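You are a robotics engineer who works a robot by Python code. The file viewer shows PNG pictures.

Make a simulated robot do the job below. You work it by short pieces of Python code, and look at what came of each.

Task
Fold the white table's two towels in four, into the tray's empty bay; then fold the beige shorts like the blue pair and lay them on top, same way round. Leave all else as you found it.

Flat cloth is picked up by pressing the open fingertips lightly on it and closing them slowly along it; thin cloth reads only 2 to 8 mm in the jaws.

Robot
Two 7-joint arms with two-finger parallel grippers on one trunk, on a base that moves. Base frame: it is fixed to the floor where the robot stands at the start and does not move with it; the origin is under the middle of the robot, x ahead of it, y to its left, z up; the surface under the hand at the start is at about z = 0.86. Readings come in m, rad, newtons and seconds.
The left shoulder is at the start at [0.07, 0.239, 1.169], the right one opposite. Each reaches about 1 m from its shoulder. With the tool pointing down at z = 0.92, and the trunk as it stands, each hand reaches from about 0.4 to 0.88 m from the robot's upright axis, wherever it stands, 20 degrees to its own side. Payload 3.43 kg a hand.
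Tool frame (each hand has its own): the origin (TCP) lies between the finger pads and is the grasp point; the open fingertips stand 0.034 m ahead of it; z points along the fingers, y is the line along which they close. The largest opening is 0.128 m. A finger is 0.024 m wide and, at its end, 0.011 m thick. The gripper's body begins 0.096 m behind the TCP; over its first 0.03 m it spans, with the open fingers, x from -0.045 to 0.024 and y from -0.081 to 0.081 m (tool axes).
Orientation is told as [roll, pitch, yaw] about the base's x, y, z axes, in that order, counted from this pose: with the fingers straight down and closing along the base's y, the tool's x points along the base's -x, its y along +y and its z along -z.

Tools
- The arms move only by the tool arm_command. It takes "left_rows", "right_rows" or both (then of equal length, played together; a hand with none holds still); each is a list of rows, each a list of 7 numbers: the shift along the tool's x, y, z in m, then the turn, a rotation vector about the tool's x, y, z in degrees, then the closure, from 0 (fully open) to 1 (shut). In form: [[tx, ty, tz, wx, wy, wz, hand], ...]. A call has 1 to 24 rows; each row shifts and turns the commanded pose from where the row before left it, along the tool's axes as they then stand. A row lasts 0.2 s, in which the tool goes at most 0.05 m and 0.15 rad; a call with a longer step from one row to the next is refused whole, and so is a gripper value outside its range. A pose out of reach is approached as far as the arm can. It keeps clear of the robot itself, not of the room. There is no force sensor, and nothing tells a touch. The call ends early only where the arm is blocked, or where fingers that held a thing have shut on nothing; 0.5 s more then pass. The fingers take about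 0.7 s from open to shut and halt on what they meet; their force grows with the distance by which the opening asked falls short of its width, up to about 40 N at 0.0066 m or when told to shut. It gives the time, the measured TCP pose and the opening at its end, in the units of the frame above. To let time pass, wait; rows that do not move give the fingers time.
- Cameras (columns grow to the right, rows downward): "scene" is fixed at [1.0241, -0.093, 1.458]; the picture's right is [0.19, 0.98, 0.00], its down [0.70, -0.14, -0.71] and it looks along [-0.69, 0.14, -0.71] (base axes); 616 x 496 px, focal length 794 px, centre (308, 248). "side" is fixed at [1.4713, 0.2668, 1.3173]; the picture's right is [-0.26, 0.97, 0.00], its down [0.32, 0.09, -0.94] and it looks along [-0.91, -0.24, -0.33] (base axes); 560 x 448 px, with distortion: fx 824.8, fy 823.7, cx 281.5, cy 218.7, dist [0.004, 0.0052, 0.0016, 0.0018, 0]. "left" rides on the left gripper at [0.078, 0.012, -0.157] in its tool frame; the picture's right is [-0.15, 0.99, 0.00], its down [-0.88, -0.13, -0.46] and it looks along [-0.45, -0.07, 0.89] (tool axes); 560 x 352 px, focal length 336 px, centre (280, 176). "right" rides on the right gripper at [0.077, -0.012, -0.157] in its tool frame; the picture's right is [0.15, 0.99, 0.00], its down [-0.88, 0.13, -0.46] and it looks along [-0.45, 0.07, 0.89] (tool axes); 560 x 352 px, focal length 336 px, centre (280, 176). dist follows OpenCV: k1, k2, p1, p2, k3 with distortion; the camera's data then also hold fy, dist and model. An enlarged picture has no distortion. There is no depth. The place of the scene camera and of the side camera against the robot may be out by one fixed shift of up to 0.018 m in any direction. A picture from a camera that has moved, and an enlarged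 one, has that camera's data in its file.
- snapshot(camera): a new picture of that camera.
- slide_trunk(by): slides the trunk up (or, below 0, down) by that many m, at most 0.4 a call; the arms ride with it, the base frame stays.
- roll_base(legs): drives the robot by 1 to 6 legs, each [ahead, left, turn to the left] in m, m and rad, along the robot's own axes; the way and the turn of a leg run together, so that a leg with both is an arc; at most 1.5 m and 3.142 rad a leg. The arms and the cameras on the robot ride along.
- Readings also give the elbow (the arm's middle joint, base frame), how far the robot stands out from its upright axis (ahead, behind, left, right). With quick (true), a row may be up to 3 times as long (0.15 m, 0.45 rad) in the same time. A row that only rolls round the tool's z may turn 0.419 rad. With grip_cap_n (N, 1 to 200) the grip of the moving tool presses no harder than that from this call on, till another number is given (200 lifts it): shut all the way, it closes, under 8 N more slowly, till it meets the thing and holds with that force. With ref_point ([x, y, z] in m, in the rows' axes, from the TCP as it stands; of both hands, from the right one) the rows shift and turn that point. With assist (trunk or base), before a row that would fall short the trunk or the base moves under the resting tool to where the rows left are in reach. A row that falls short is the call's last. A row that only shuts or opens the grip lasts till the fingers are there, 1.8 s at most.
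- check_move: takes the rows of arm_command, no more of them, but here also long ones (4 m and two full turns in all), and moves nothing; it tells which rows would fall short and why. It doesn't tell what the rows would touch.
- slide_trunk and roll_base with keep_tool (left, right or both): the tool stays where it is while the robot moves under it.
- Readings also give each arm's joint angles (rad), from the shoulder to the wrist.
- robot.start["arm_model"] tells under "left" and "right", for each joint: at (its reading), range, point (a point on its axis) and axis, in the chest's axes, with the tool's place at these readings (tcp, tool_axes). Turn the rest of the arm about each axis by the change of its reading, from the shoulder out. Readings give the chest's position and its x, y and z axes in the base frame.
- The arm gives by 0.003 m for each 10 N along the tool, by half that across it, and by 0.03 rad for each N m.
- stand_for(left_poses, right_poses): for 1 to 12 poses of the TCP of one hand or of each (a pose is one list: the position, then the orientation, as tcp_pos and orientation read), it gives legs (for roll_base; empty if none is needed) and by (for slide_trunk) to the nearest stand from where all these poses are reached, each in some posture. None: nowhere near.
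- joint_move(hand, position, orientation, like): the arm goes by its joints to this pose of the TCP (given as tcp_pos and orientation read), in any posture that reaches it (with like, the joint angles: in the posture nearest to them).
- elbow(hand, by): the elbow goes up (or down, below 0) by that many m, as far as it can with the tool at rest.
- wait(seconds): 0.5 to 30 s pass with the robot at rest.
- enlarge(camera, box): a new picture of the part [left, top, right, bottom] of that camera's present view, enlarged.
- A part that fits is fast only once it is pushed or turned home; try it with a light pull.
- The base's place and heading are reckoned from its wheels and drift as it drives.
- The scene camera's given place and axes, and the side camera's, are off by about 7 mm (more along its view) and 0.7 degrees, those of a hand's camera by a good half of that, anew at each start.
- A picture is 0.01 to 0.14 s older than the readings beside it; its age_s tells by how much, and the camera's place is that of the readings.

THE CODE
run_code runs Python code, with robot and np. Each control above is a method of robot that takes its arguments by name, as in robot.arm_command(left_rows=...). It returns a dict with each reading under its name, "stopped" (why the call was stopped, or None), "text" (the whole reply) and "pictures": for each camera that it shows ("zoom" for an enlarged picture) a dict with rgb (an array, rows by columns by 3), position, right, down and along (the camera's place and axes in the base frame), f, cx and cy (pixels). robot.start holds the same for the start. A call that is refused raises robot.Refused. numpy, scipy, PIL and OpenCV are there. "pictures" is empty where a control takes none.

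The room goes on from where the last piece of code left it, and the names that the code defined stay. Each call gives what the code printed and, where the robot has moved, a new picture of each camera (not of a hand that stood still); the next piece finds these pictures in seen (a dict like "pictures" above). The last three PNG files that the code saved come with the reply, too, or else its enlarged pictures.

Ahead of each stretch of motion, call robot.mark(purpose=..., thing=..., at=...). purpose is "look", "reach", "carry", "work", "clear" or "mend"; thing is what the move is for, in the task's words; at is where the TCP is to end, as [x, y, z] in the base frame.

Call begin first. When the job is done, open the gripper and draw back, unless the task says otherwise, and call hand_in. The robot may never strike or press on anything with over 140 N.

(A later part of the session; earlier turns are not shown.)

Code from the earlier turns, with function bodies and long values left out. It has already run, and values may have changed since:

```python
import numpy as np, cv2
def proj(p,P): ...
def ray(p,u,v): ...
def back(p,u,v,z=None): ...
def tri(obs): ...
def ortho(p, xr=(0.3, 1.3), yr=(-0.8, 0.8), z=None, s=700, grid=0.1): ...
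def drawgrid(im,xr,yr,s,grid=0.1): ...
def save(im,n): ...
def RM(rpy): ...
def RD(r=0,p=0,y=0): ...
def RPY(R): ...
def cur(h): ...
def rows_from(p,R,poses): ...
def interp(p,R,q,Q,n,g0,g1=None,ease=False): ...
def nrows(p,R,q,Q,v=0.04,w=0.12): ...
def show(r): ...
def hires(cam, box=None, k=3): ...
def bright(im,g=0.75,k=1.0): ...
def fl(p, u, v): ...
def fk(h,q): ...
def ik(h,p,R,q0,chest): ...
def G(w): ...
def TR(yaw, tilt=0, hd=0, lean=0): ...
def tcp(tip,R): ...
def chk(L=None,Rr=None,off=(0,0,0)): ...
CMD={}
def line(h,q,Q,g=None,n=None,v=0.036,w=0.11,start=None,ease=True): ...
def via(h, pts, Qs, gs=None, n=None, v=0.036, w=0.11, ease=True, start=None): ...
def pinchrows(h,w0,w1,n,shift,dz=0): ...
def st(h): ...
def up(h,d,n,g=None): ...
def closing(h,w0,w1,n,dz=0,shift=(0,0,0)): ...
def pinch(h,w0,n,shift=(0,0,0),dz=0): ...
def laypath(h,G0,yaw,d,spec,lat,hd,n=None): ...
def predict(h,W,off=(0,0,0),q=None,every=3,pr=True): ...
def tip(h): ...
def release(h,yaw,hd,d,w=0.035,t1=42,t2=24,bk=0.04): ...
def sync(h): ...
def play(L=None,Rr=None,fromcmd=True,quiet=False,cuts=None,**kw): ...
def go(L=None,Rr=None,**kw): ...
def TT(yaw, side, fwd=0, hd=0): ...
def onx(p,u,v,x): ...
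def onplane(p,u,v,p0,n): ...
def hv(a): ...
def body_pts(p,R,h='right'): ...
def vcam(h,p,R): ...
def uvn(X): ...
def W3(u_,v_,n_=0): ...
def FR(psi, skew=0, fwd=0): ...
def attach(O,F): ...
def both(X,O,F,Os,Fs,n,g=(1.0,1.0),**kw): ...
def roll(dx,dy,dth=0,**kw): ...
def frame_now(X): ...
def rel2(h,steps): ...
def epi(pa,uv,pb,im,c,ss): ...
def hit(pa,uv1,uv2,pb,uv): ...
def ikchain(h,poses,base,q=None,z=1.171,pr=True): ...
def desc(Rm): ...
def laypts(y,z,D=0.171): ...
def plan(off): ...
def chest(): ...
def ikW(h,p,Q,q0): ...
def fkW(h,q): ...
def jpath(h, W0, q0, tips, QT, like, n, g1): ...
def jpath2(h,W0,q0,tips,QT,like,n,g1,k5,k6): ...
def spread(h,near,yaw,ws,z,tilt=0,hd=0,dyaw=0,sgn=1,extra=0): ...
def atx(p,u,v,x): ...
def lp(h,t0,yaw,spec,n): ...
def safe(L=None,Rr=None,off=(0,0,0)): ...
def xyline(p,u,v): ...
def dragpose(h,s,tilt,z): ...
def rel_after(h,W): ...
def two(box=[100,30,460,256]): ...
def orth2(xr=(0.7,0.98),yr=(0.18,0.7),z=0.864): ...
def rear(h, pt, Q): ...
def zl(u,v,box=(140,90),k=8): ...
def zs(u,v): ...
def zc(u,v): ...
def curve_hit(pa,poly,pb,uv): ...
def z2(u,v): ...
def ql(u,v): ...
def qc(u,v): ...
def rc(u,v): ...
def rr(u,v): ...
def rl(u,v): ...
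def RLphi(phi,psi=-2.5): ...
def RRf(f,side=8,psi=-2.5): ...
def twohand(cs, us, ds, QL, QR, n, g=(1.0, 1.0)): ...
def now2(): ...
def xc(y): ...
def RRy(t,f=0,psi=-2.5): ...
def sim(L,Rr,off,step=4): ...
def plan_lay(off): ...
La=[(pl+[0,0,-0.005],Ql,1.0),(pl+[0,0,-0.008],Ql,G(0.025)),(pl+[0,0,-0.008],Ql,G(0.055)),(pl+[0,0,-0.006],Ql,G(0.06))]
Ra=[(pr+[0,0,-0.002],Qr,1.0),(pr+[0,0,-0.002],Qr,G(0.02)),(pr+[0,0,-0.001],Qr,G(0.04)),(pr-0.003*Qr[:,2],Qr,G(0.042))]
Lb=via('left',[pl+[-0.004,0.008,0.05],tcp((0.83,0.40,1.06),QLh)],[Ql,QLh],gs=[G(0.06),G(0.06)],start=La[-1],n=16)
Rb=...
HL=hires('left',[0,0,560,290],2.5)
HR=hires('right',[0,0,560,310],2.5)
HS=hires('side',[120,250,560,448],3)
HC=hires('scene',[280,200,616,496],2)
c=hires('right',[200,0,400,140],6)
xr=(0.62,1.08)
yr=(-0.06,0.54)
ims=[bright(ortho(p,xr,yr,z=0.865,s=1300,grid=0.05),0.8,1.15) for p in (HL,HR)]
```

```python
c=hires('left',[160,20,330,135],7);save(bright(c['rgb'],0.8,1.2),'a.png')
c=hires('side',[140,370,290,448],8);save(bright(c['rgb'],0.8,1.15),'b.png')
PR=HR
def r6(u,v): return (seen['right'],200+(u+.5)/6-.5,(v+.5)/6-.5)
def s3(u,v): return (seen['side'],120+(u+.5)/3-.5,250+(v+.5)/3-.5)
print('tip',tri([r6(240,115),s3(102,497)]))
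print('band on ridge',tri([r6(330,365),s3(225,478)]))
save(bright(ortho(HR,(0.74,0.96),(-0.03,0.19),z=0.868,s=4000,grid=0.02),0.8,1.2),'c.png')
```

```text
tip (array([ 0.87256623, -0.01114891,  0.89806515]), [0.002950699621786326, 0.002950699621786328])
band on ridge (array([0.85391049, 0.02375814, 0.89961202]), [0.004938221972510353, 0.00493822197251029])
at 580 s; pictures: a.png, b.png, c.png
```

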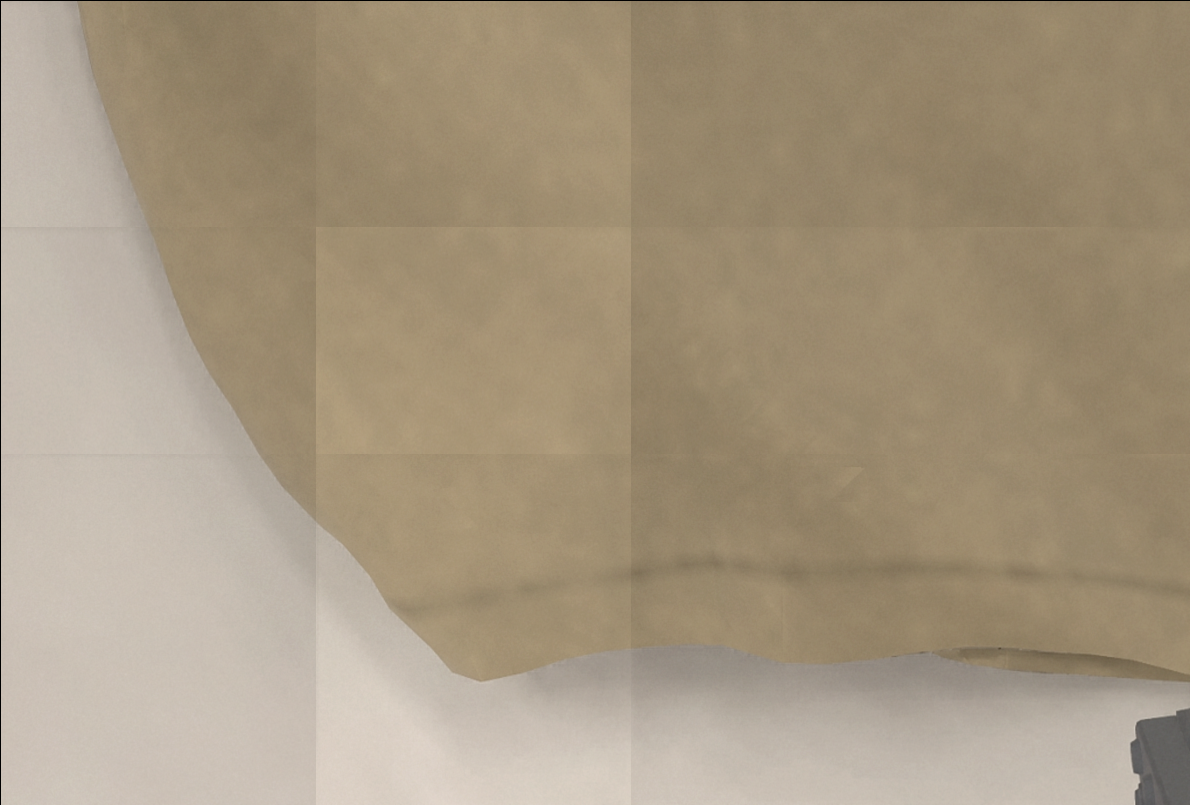

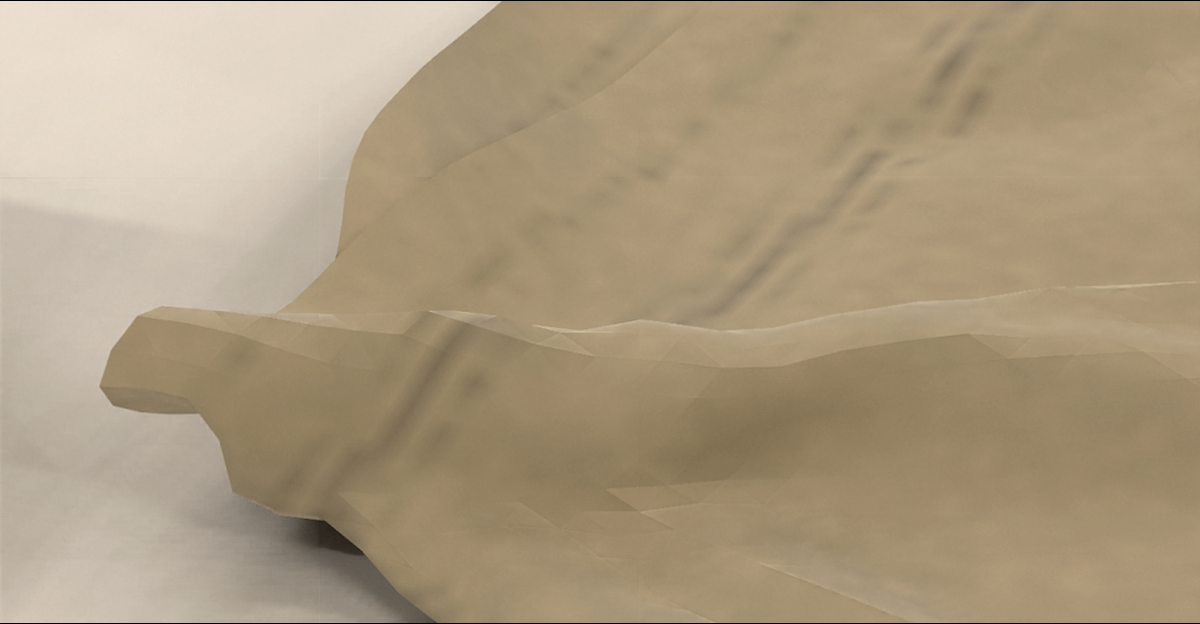

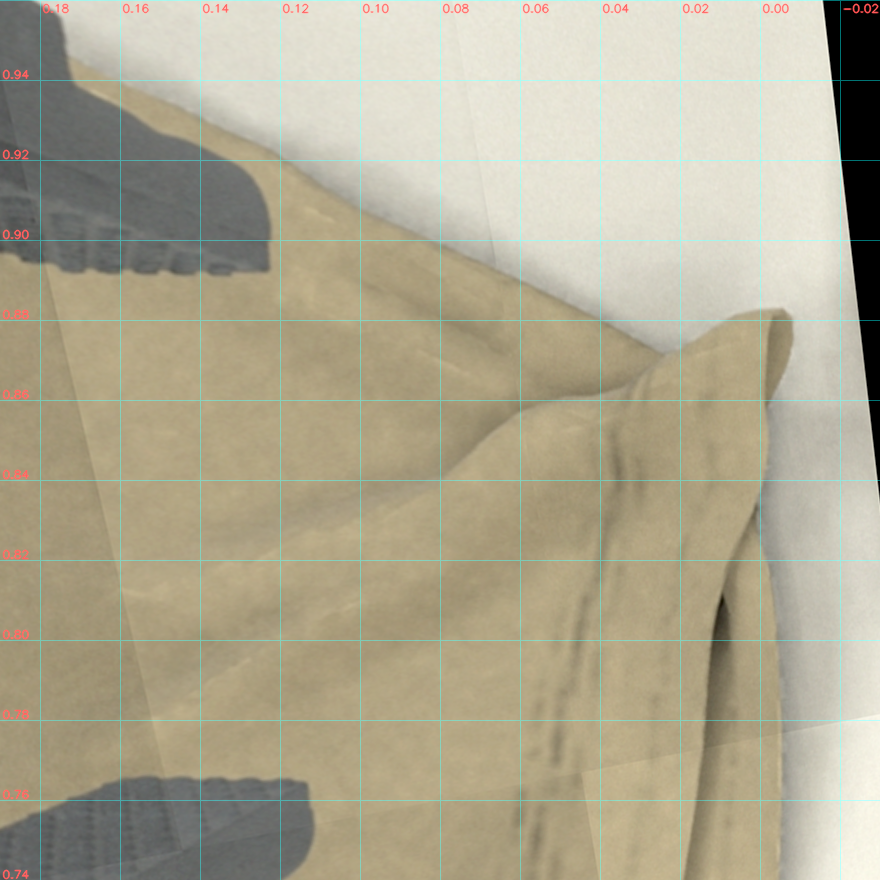

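```python
robot.mark(purpose='work',thing='beige shorts',at=[0.86,0.055,0.897])
r=roll(0.052,-0.02,0)
for h in('left','right'): CMD[h]=cur(h)
yaw=80
Q=TR(yaw,0,0);print(Q[:,1])
near=np.array([0.817,0.064])
sg=1 if Q[0,1]>0 else -1
Wp=spread('right',near,yaw,[0.046],0.880,sgn=sg)
Ra=via('right',[Wp[0][0]+[0,0,0.05],Wp[0][0]],[Q,Q],gs=[G(0.046)]*2,start=st('right'),n=7)
QL=TR(88,0,0)
La=via('left',[tcp((0.72,0.42,0.97),QL)],[QL],gs=[G(0.128)],start=st('left'),n=7)
safe(La,Ra);chk(La,Ra)
r=go(La,Ra)
c=hires('right',[150,20,430,220],4);save(bright(c['rgb'],0.8,1.2),'c.png')
```

```text
t 581.4 stopped None
left [0.8761, 0.3781, 1.0932] [-14.7  -0.9  88.5] w 0.0597 q [1.759, 0.503, -1.456, 1.552, -1.639, 1.655, -0.562] el [0.626, 0.649, 1.25]
right [0.8235, 0.0313, 1.0927] [-14.1  -0.7  88.4] w 0.0588 q [2.084, 0.654, -1.908, 1.772, 1.747, -1.358, -0.475] el [0.563, -0.244, 1.34]
base [0.1742, 0.2305, -0.001] chest [0.1783, 0.2305, 1.1726]
[-0.98480775  0.17364818  0.        ]
left lowest elbow [0.59 0.73 1.2 ] end [0.59 0.73 1.2 ] maxerr 0.0 
  qmin [ 1.64  0.53 -1.47  1.61 -1.61  1.67 -0.53] 
  qmax [ 1.75  0.72 -1.46  1.98 -1.46  1.69 -0.34]
right lowest elbow [ 0.63 -0.19  1.24] end [ 0.63 -0.19  1.24] maxerr 0.0 
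  qmin [ 1.79  0.5  -1.99  1.53  1.76 -1.36 -0.47] 
  qmax [ 2.05  0.62 -1.92  1.73  1.84 -1.27 -0.44]
every row is in reach
t 584.0 stopped None
left [0.7203, 0.4204, 1.0042] [ 0.  -0.1 88. ] w 0.1275 q [1.639, 0.717, -1.464, 1.983, -1.468, 1.689, -0.337] el [0.585, 0.729, 1.2]
right [0.8452, 0.0594, 0.9134] [-0.1  0.  79.9] w 0.0456 q [1.791, 0.504, -1.99, 1.536, 1.777, -1.269, -0.431] el [0.628, -0.188, 1.245]
base [0.1742, 0.2305, -0.001] chest [0.1789, 0.231, 1.1727]
left err mm [0.3 0.4 0.2] deg [ 0.1 -0.   0. ]
right err mm [ 0.1  0.3 -0.6] deg [-0.  -0.1 -0.1]
at 584 s; pictures: scene, right, left, side, c.png
```

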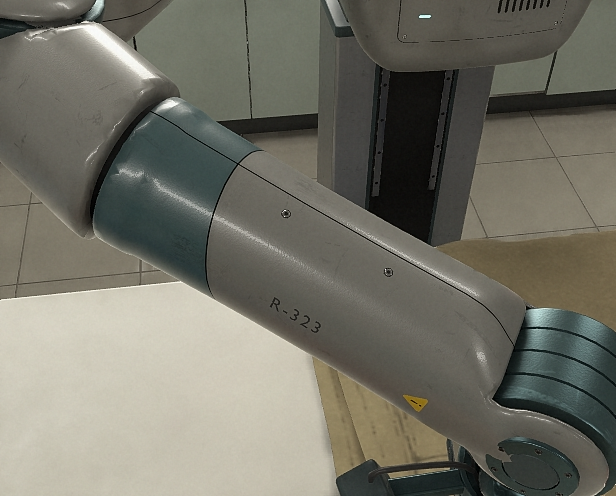

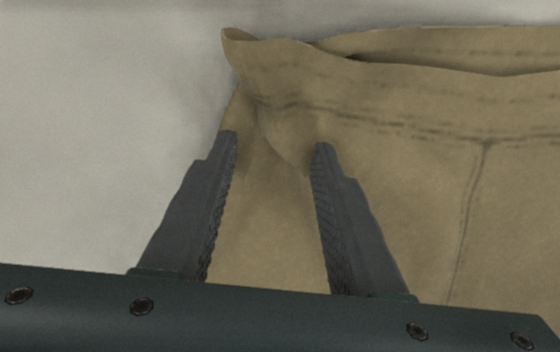

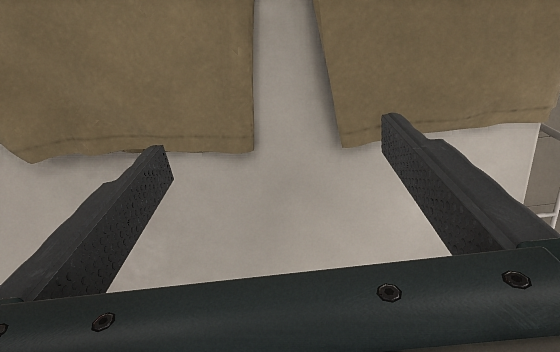

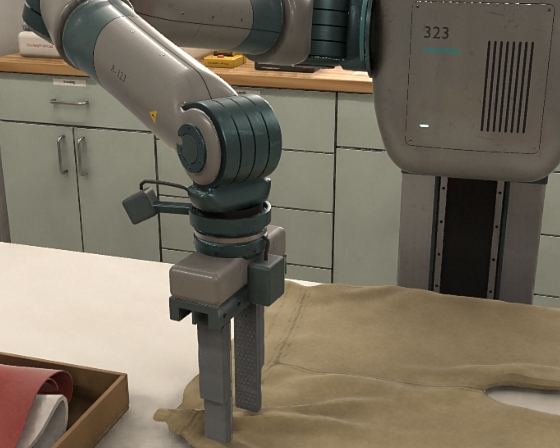

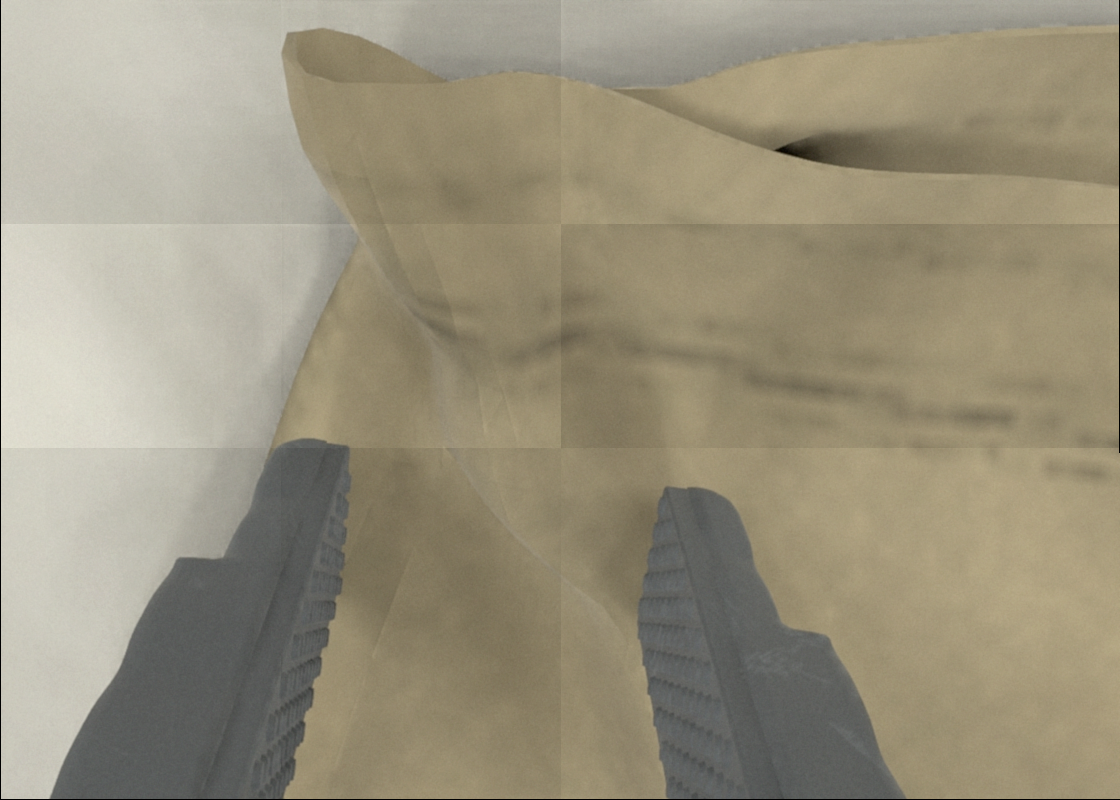

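```python
near=np.array([0.815,0.060])
W0=spread('right',near,yaw,[0.046],0.8595,sgn=sg)
Ra=via('right',[W0[0][0]],[Q],start=st('right'),n=2)+W0+spread('right',near,yaw,[0.054,0.062,0.070,0.078,0.082,0.082],0.8595,sgn=sg)
robot.mark(purpose='work',thing='beige shorts',at=[float(x) for x in Ra[-1][0]])
r=go(None,Ra)
c=hires('right',[110,0,430,220],3.5);save(bright(c['rgb'],0.8,1.2),'c.png')
```

```text
t 586.0 stopped None
left [0.7198, 0.4202, 1.0043] [ 0.  -0.1 88. ] w 0.1275 q [1.639, 0.717, -1.464, 1.981, -1.468, 1.689, -0.337] el [0.585, 0.728, 1.2]
right [0.8605, 0.0518, 0.8964] [ 0.5 -0.3 79.9] w 0.0822 q [1.744, 0.496, -1.977, 1.456, 1.777, -1.269, -0.496] el [0.632, -0.184, 1.228]
base [0.1742, 0.2305, -0.001] chest [0.1779, 0.2311, 1.1729]
right err mm [-0.3 -0.1  2.9] deg [ 0.4  0.5 -0.1]
at 586 s; pictures: scene, right, side, c.png
```

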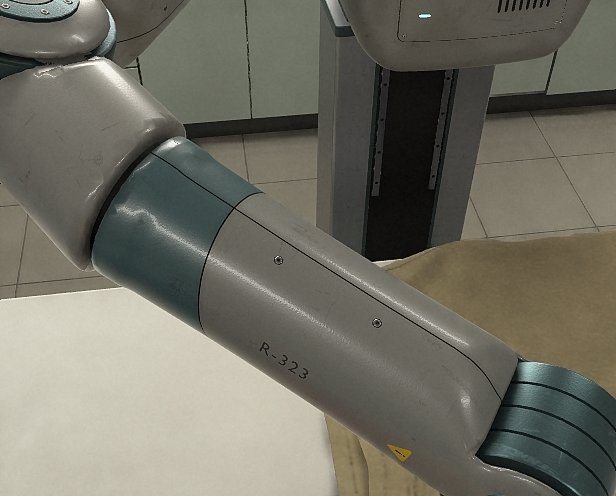

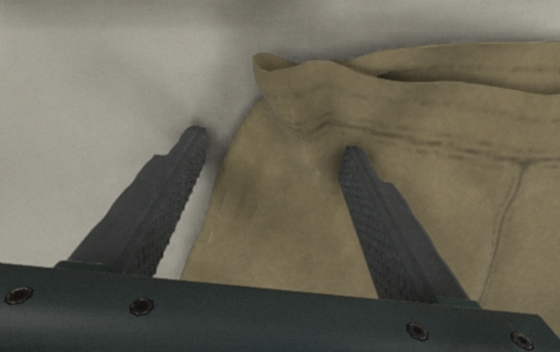

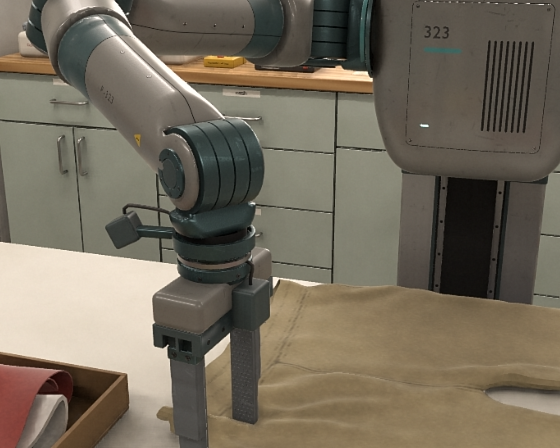

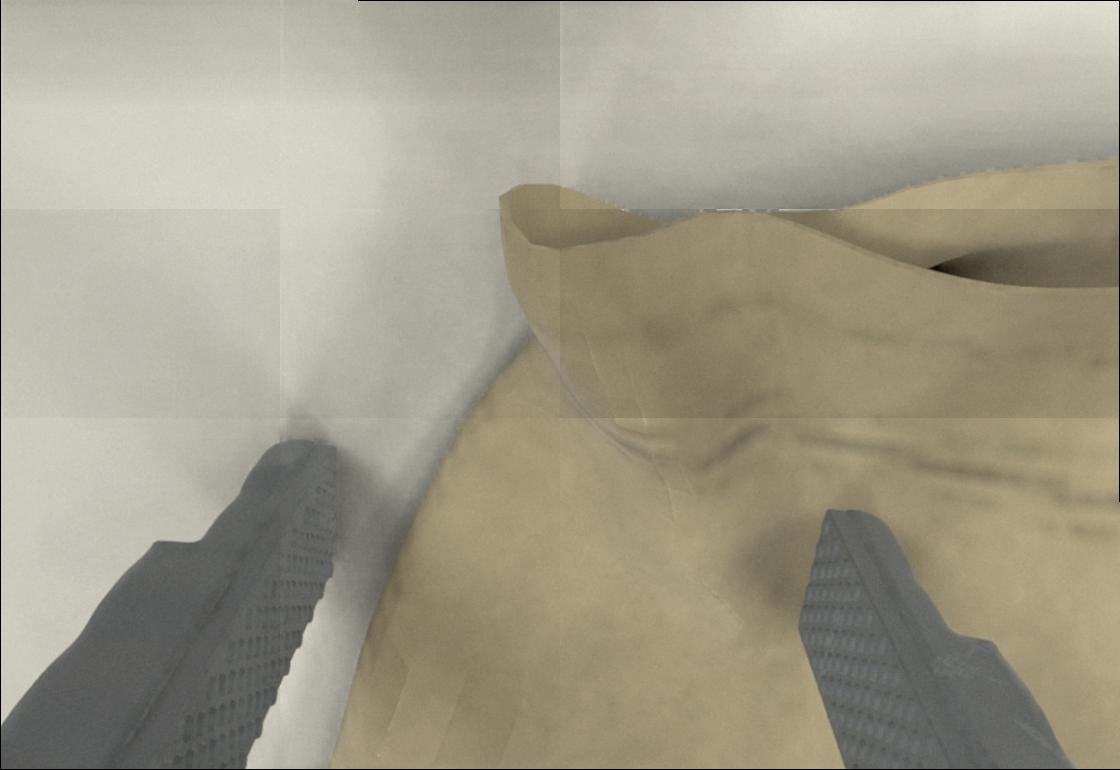

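```python
HL=hires('left',[0,0,560,220],2.5);HR=hires('right',[280,0,560,300],3)
a=bright(ortho(HL,(0.58,0.84),(0.33,0.52),z=0.865,s=3000,grid=0.02),0.8,1.15)
b=bright(ortho(HR,(0.58,0.84),(-0.03,0.16),z=0.865,s=3000,grid=0.02),0.8,1.15)
save(np.hstack([a,b]),'a.png')
```

```text
at 586 s; pictures: a.png
```

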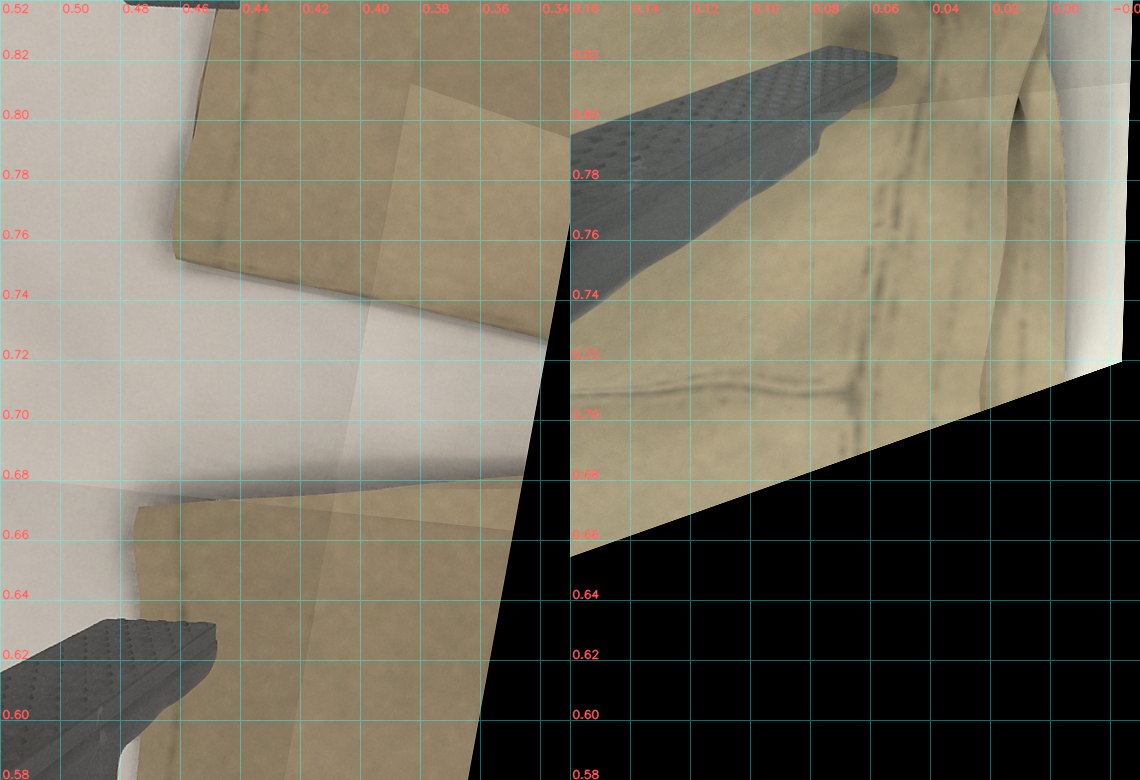

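```python
Q=TR(90,0,0)
pR=np.array([0.708,0.026,0.8905]);pL=np.array([0.711,0.405,0.892])
p0=CMD['right'][0]
Ra=via('right',[p0+[-0.004,0,0.035],(0.74,0.03,0.945),pR+[0,0,0.018]],[CMD['right'][1],Q,Q],gs=[G(0.085),G(0.125),0.0],start=st('right'),n=9)
La=via('left',[pL+[0,0,0.018]],[Q],gs=[0.0],start=st('left'),n=9)
for dz in (0.006,0.0,0.0):
    Ra.append((pR+[0,0,dz],Q,0.0));La.append((pL+[0,0,dz],Q,0.0))
for w in (0.115,0.10,0.085,0.07,0.06):
    Ra.append((pR,Q,G(w)));La.append((pL,Q,G(w)))
safe(La,Ra);chk(La,Ra)
robot.mark(purpose='reach',thing='beige shorts',at=[float(x) for x in pR])
r=go(La,Ra)
a=hires('left',[130,0,430,260],2.5);b=hires('right',[130,0,430,260],2.5)
save(np.hstack([bright(a['rgb'],0.8,1.2),bright(b['rgb'],0.8,1.2)]),'a.png')
```

```text
left lowest elbow [0.59 0.72 1.14] end [0.59 0.72 1.14] maxerr 0.0 
  qmin [ 1.47  0.7  -1.56  1.99 -1.66  1.56 -0.33] 
  qmax [ 1.62  0.72 -1.47  2.02 -1.48  1.68 -0.25]
right lowest elbow [ 0.63 -0.19  1.24] end [ 0.58 -0.27  1.24] maxerr 0.0 
  qmin [ 1.77  0.5  -2.03  1.47  1.61 -1.31 -0.49] 
  qmax [ 1.89  0.73 -1.97  2.05  1.8  -1.22 -0.3 ]
every row is in reach
t 591.3 stopped None
left [0.7106, 0.4039, 0.8962] [ 0.   0.1 89.9] w 0.0597 q [1.489, 0.695, -1.567, 2.011, -1.651, 1.552, -0.262] el [0.59, 0.721, 1.142]
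right [0.7083, 0.0264, 0.8974] [-0.2 -0.2 89.9] w 0.0588 q [1.838, 0.719, -2.035, 2.037, 1.621, -1.222, -0.304] el [0.578, -0.268, 1.246]
base [0.1742, 0.2305, -0.001] chest [0.1759, 0.2308, 1.1702]
left err mm [-0.4 -1.1  4.2] deg [-0.1  0.  -0.1]
right err mm [0.3 0.4 6.9] deg [ 0.2 -0.2 -0.1]
at 591 s; pictures: scene, right, left, side, a.png
```

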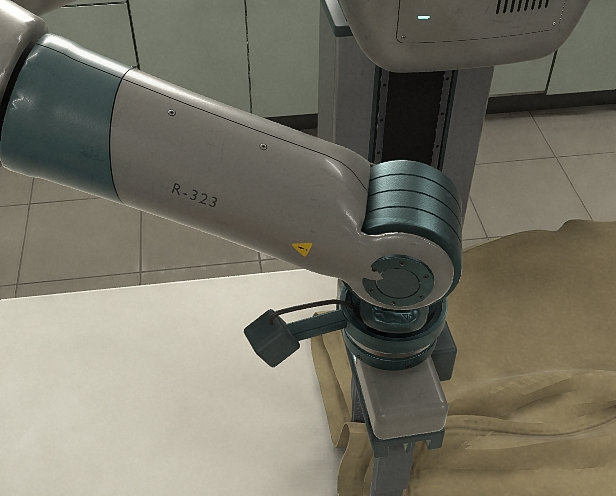

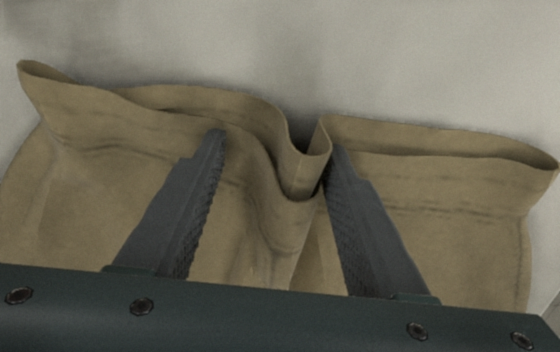

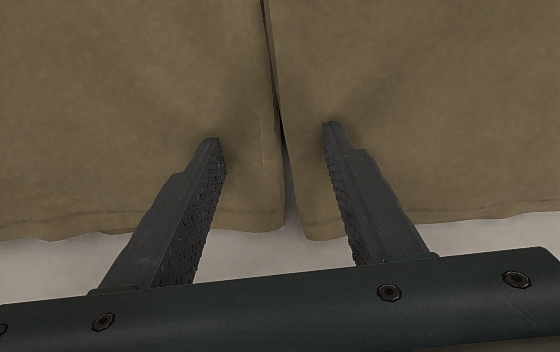

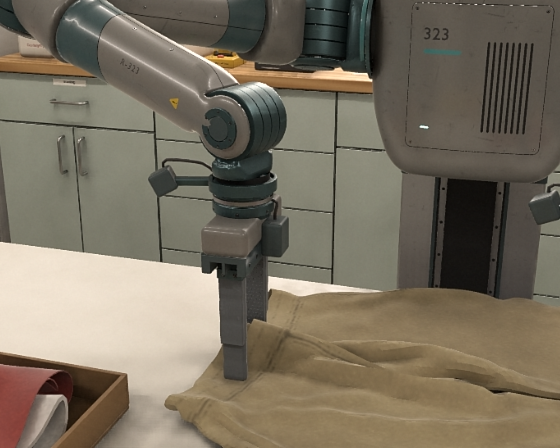

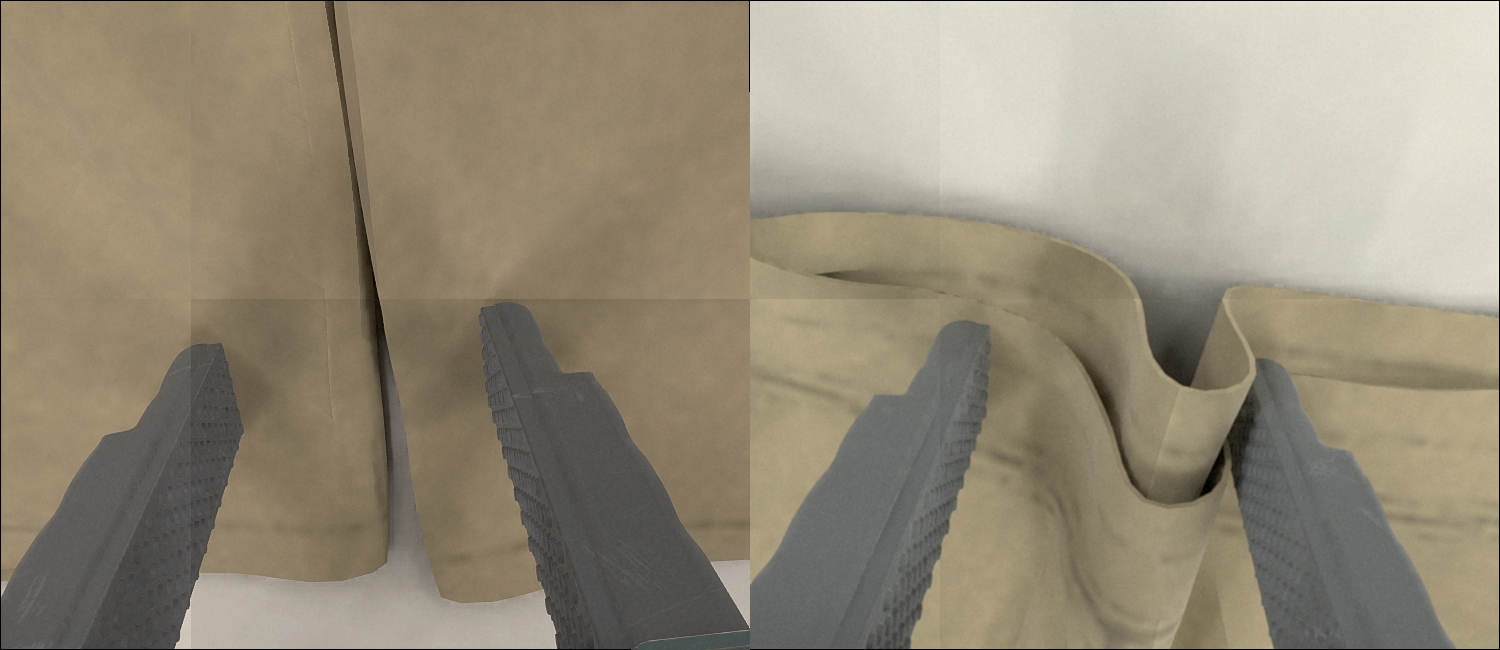

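```python
Ra=[];La=[]
for w in (0.048,0.036,0.026):
    Ra.append((pR,Q,G(w)));La.append((pL,Q,G(w)))
r=go(La,Ra)
a=hires('left',[190,20,390,240],3.5);b=hires('right',[190,20,390,240],3.5)
save(np.hstack([bright(a['rgb'],0.8,1.2),bright(b['rgb'],0.8,1.2)]),'a.png')
```

```text
t 593.2 stopped None
left [0.7105, 0.4039, 0.8963] [-0.2  0.3 89.8] w 0.0258 q [1.489, 0.698, -1.567, 2.014, -1.653, 1.546, -0.262] el [0.59, 0.722, 1.142]
right [0.7082, 0.0265, 0.8974] [-0.2 -0.2 90.1] w 0.0261 q [1.836, 0.719, -2.035, 2.037, 1.621, -1.223, -0.305] el [0.579, -0.268, 1.246]
base [0.1742, 0.2305, -0.001] chest [0.176, 0.2309, 1.1703]
left err mm [-0.5 -1.1  4.3] deg [-0.3 -0.2 -0.2]
right err mm [0.2 0.5 6.9] deg [ 0.2 -0.2  0.1]
at 593 s; pictures: scene, right, left, side, a.png
```

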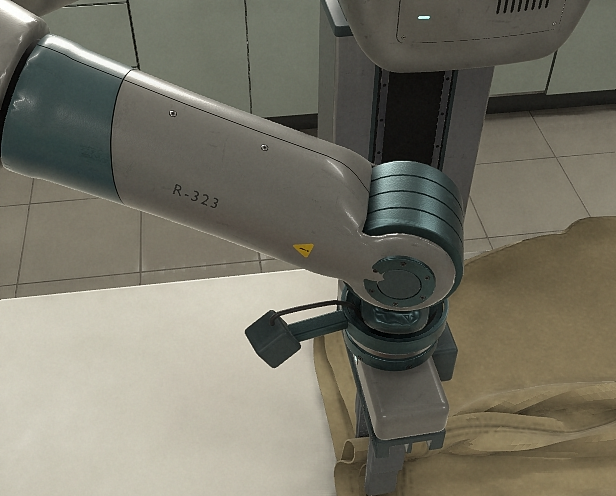

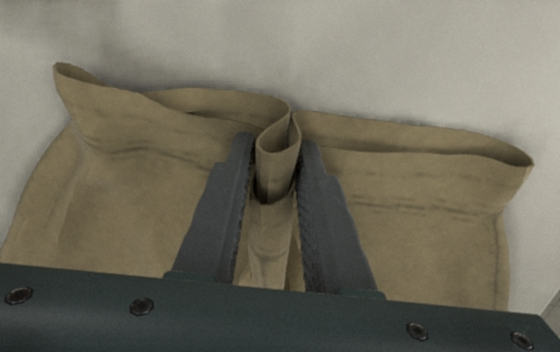

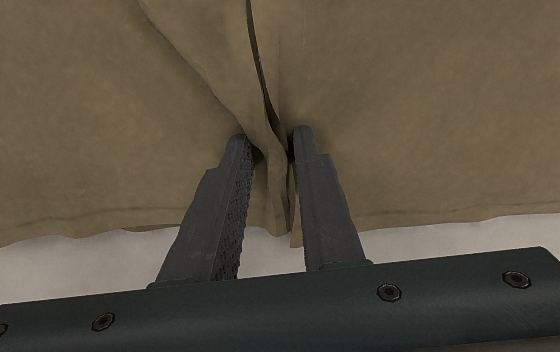

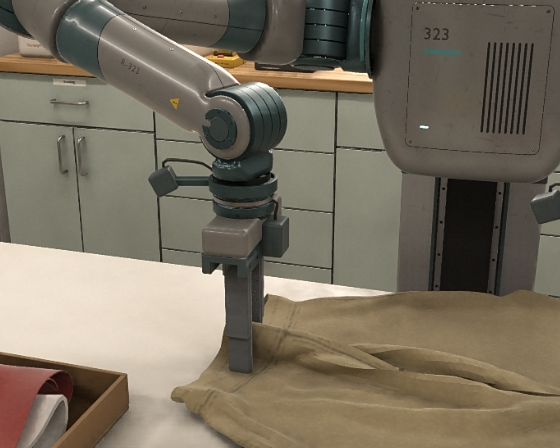

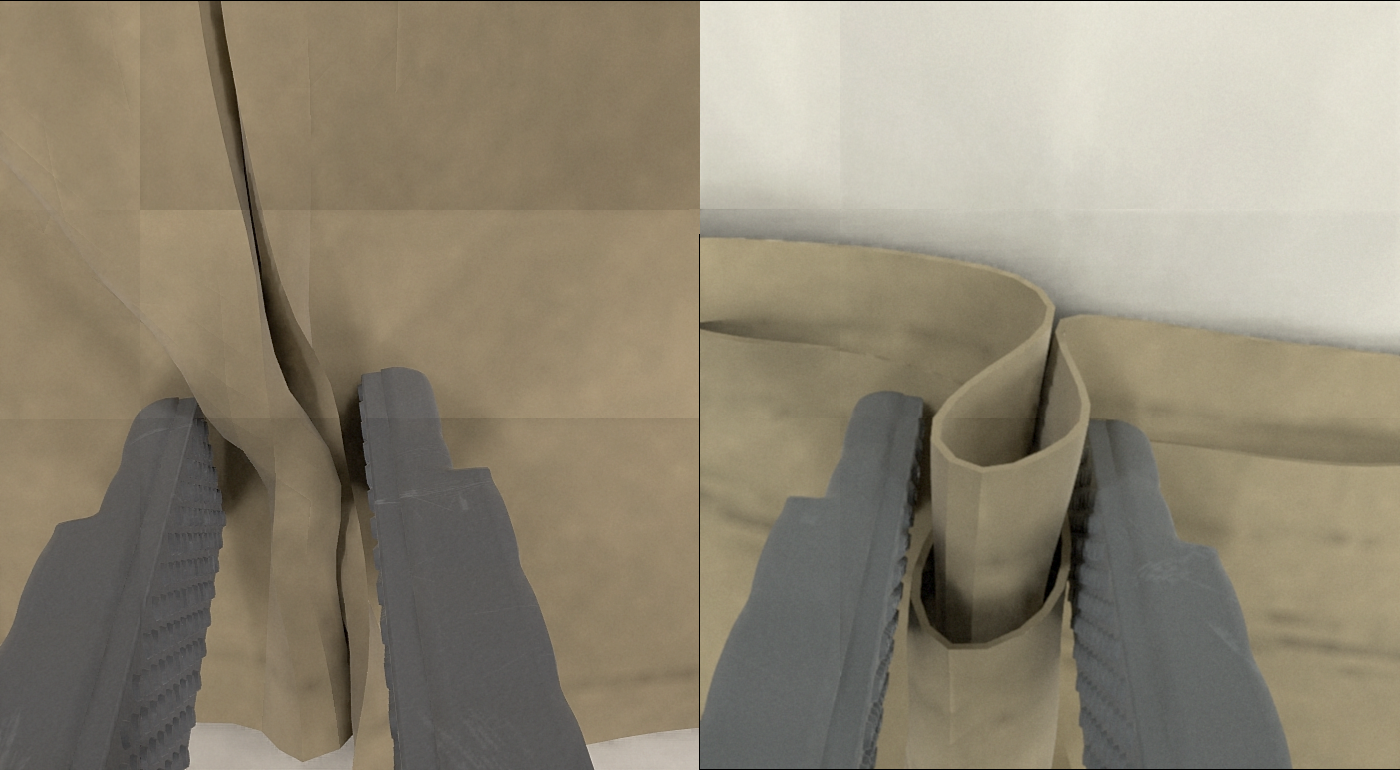

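```python
r=go([(pL+[0,0,0.001],Q,1.0)],[(pR+[0,0,0.003],Q,1.0)],grip_cap_n=40)
def mv(h,p0,spec,n,yaw=90):
    Qs=[TR(yaw,t,180) for dx,z,t in spec]
    return via(h,[tcp((p0[0]+dx,p0[1],z),Qq) for (dx,z,t),Qq in zip(spec,Qs)],Qs,n=n,start=st(h))
spec=[(-0.002,0.90,0),(-0.01,1.0,0),(-0.05,1.10,0),(-0.19,1.125,6)]
La=mv('left',pL,spec,16);Ra=mv('right',pR,spec,16)
safe(La,Ra);chk(La,Ra)
```

```text
t 594.2 stopped None
left [0.7114, 0.4038, 0.8966] [-0.4  0.1 89.9] w 0.0075 q [1.491, 0.696, -1.567, 2.016, -1.656, 1.55, -0.257] el [0.59, 0.721, 1.142]
right [0.7077, 0.0265, 0.8978] [ 0.1 -0.2 90.1] w 0.0057 q [1.838, 0.719, -2.033, 2.039, 1.627, -1.227, -0.307] el [0.578, -0.268, 1.246]
base [0.1742, 0.2305, -0.001] chest [0.1768, 0.2308, 1.1701]
left err mm [ 0.4 -1.2  3.6] deg [-0.1 -0.4 -0.1]
right err mm [-0.3  0.5  4.3] deg [0.2 0.1 0.1]
left lowest elbow [0.59 0.72 1.15] end [0.55 0.73 1.31] maxerr 0.0 
  qmin [ 1.51  0.69 -1.55  2.   -1.62  1.57 -0.26] 
  qmax [ 1.99  0.73 -1.29  2.29 -0.85  1.82  0.11]
right lowest elbow [ 0.58 -0.27  1.25] end [ 0.47 -0.3   1.39] maxerr 0.0 
  qmin [ 1.86  0.72 -2.02  2.03  1.66 -1.57 -0.37] 
  qmax [ 2.37  0.83 -1.76  2.32  2.34 -1.25 -0.16]
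every row is in reach
at 594 s; pictures: scene, right, left, side
```

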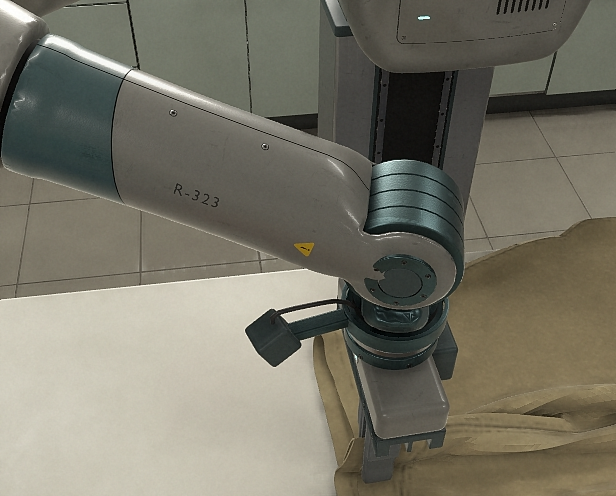

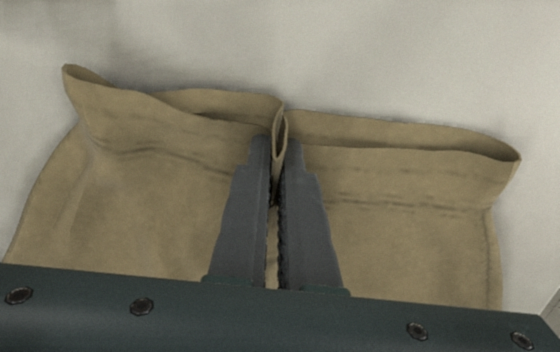

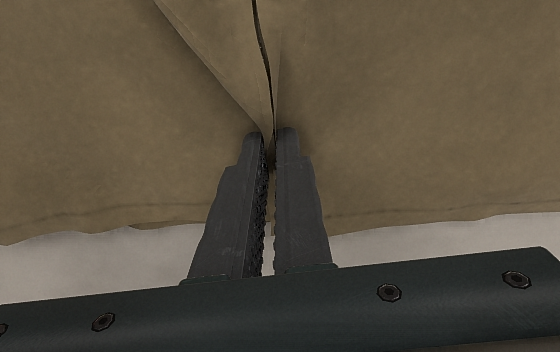

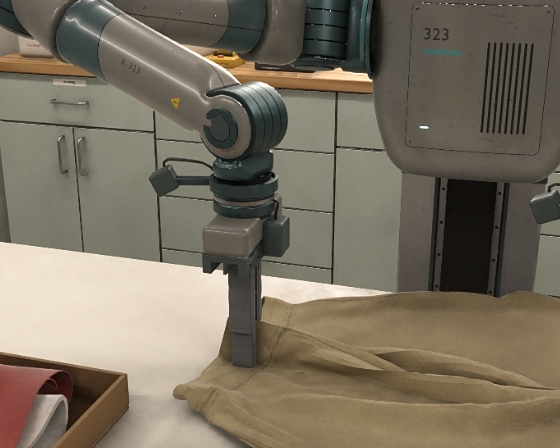

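```python
robot.mark(purpose='work',thing='beige shorts',at=[float(x) for x in Ra[-1][0]])
r=go(La,Ra)
```

```text
t 598.0 stopped None
left [0.5246, 0.4043, 1.1584] [ 5.8 -0.2 89.9] w 0.0042 q [2.021, 0.737, -1.344, 2.302, -0.862, 1.712, 0.091] el [0.544, 0.735, 1.327]
right [0.5217, 0.0242, 1.1586] [ 6.1 -0.2 90. ] w 0.0057 q [2.368, 0.841, -1.766, 2.325, 2.334, -1.539, -0.155] el [0.466, -0.306, 1.39]
base [0.1742, 0.2305, -0.001] chest [0.177, 0.2303, 1.1722]
left err mm [ 0.  -0.7 -0.4] deg [ 0.2 -0.2 -0.1]
right err mm [ 0.1 -1.8 -0.2] deg [0.2 0.1 0. ]
at 598 s; pictures: scene, right, left, side
```

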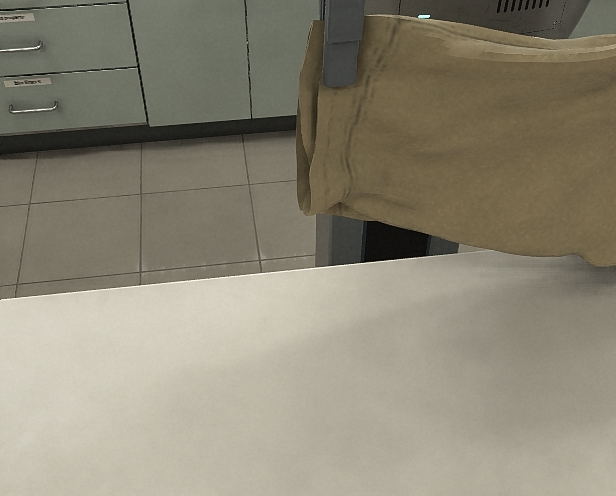

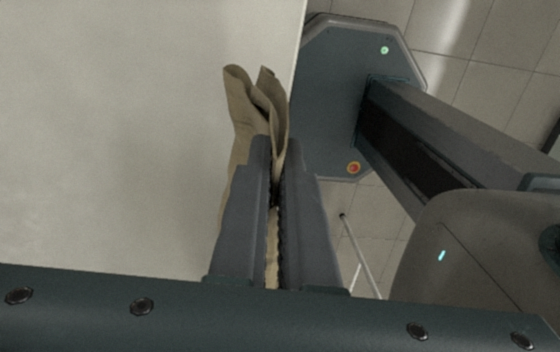

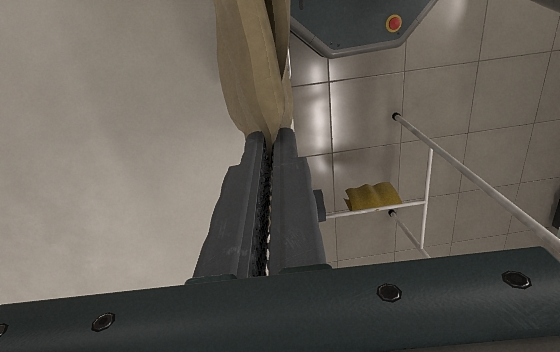

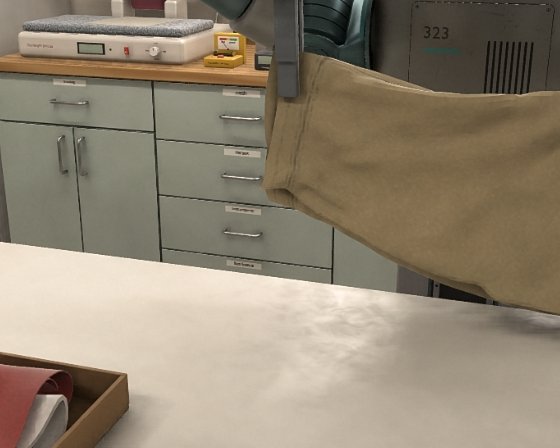

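```python
a=hires('left',[200,0,330,220],4.5);b=hires('right',[200,50,330,270],4.5)
save(np.hstack([bright(a['rgb'],0.8,1.2),bright(b['rgb'],0.8,1.2)]),'a.png')
c=hires('side',[250,30,560,340],3.5);save(bright(c['rgb'],0.8,1.15),'b.png')
c=hires('scene',[280,0,616,290],3);save(bright(c['rgb'],0.8,1.15),'c.png')
```

```text
at 601 s; pictures: a.png, b.png, c.png
```

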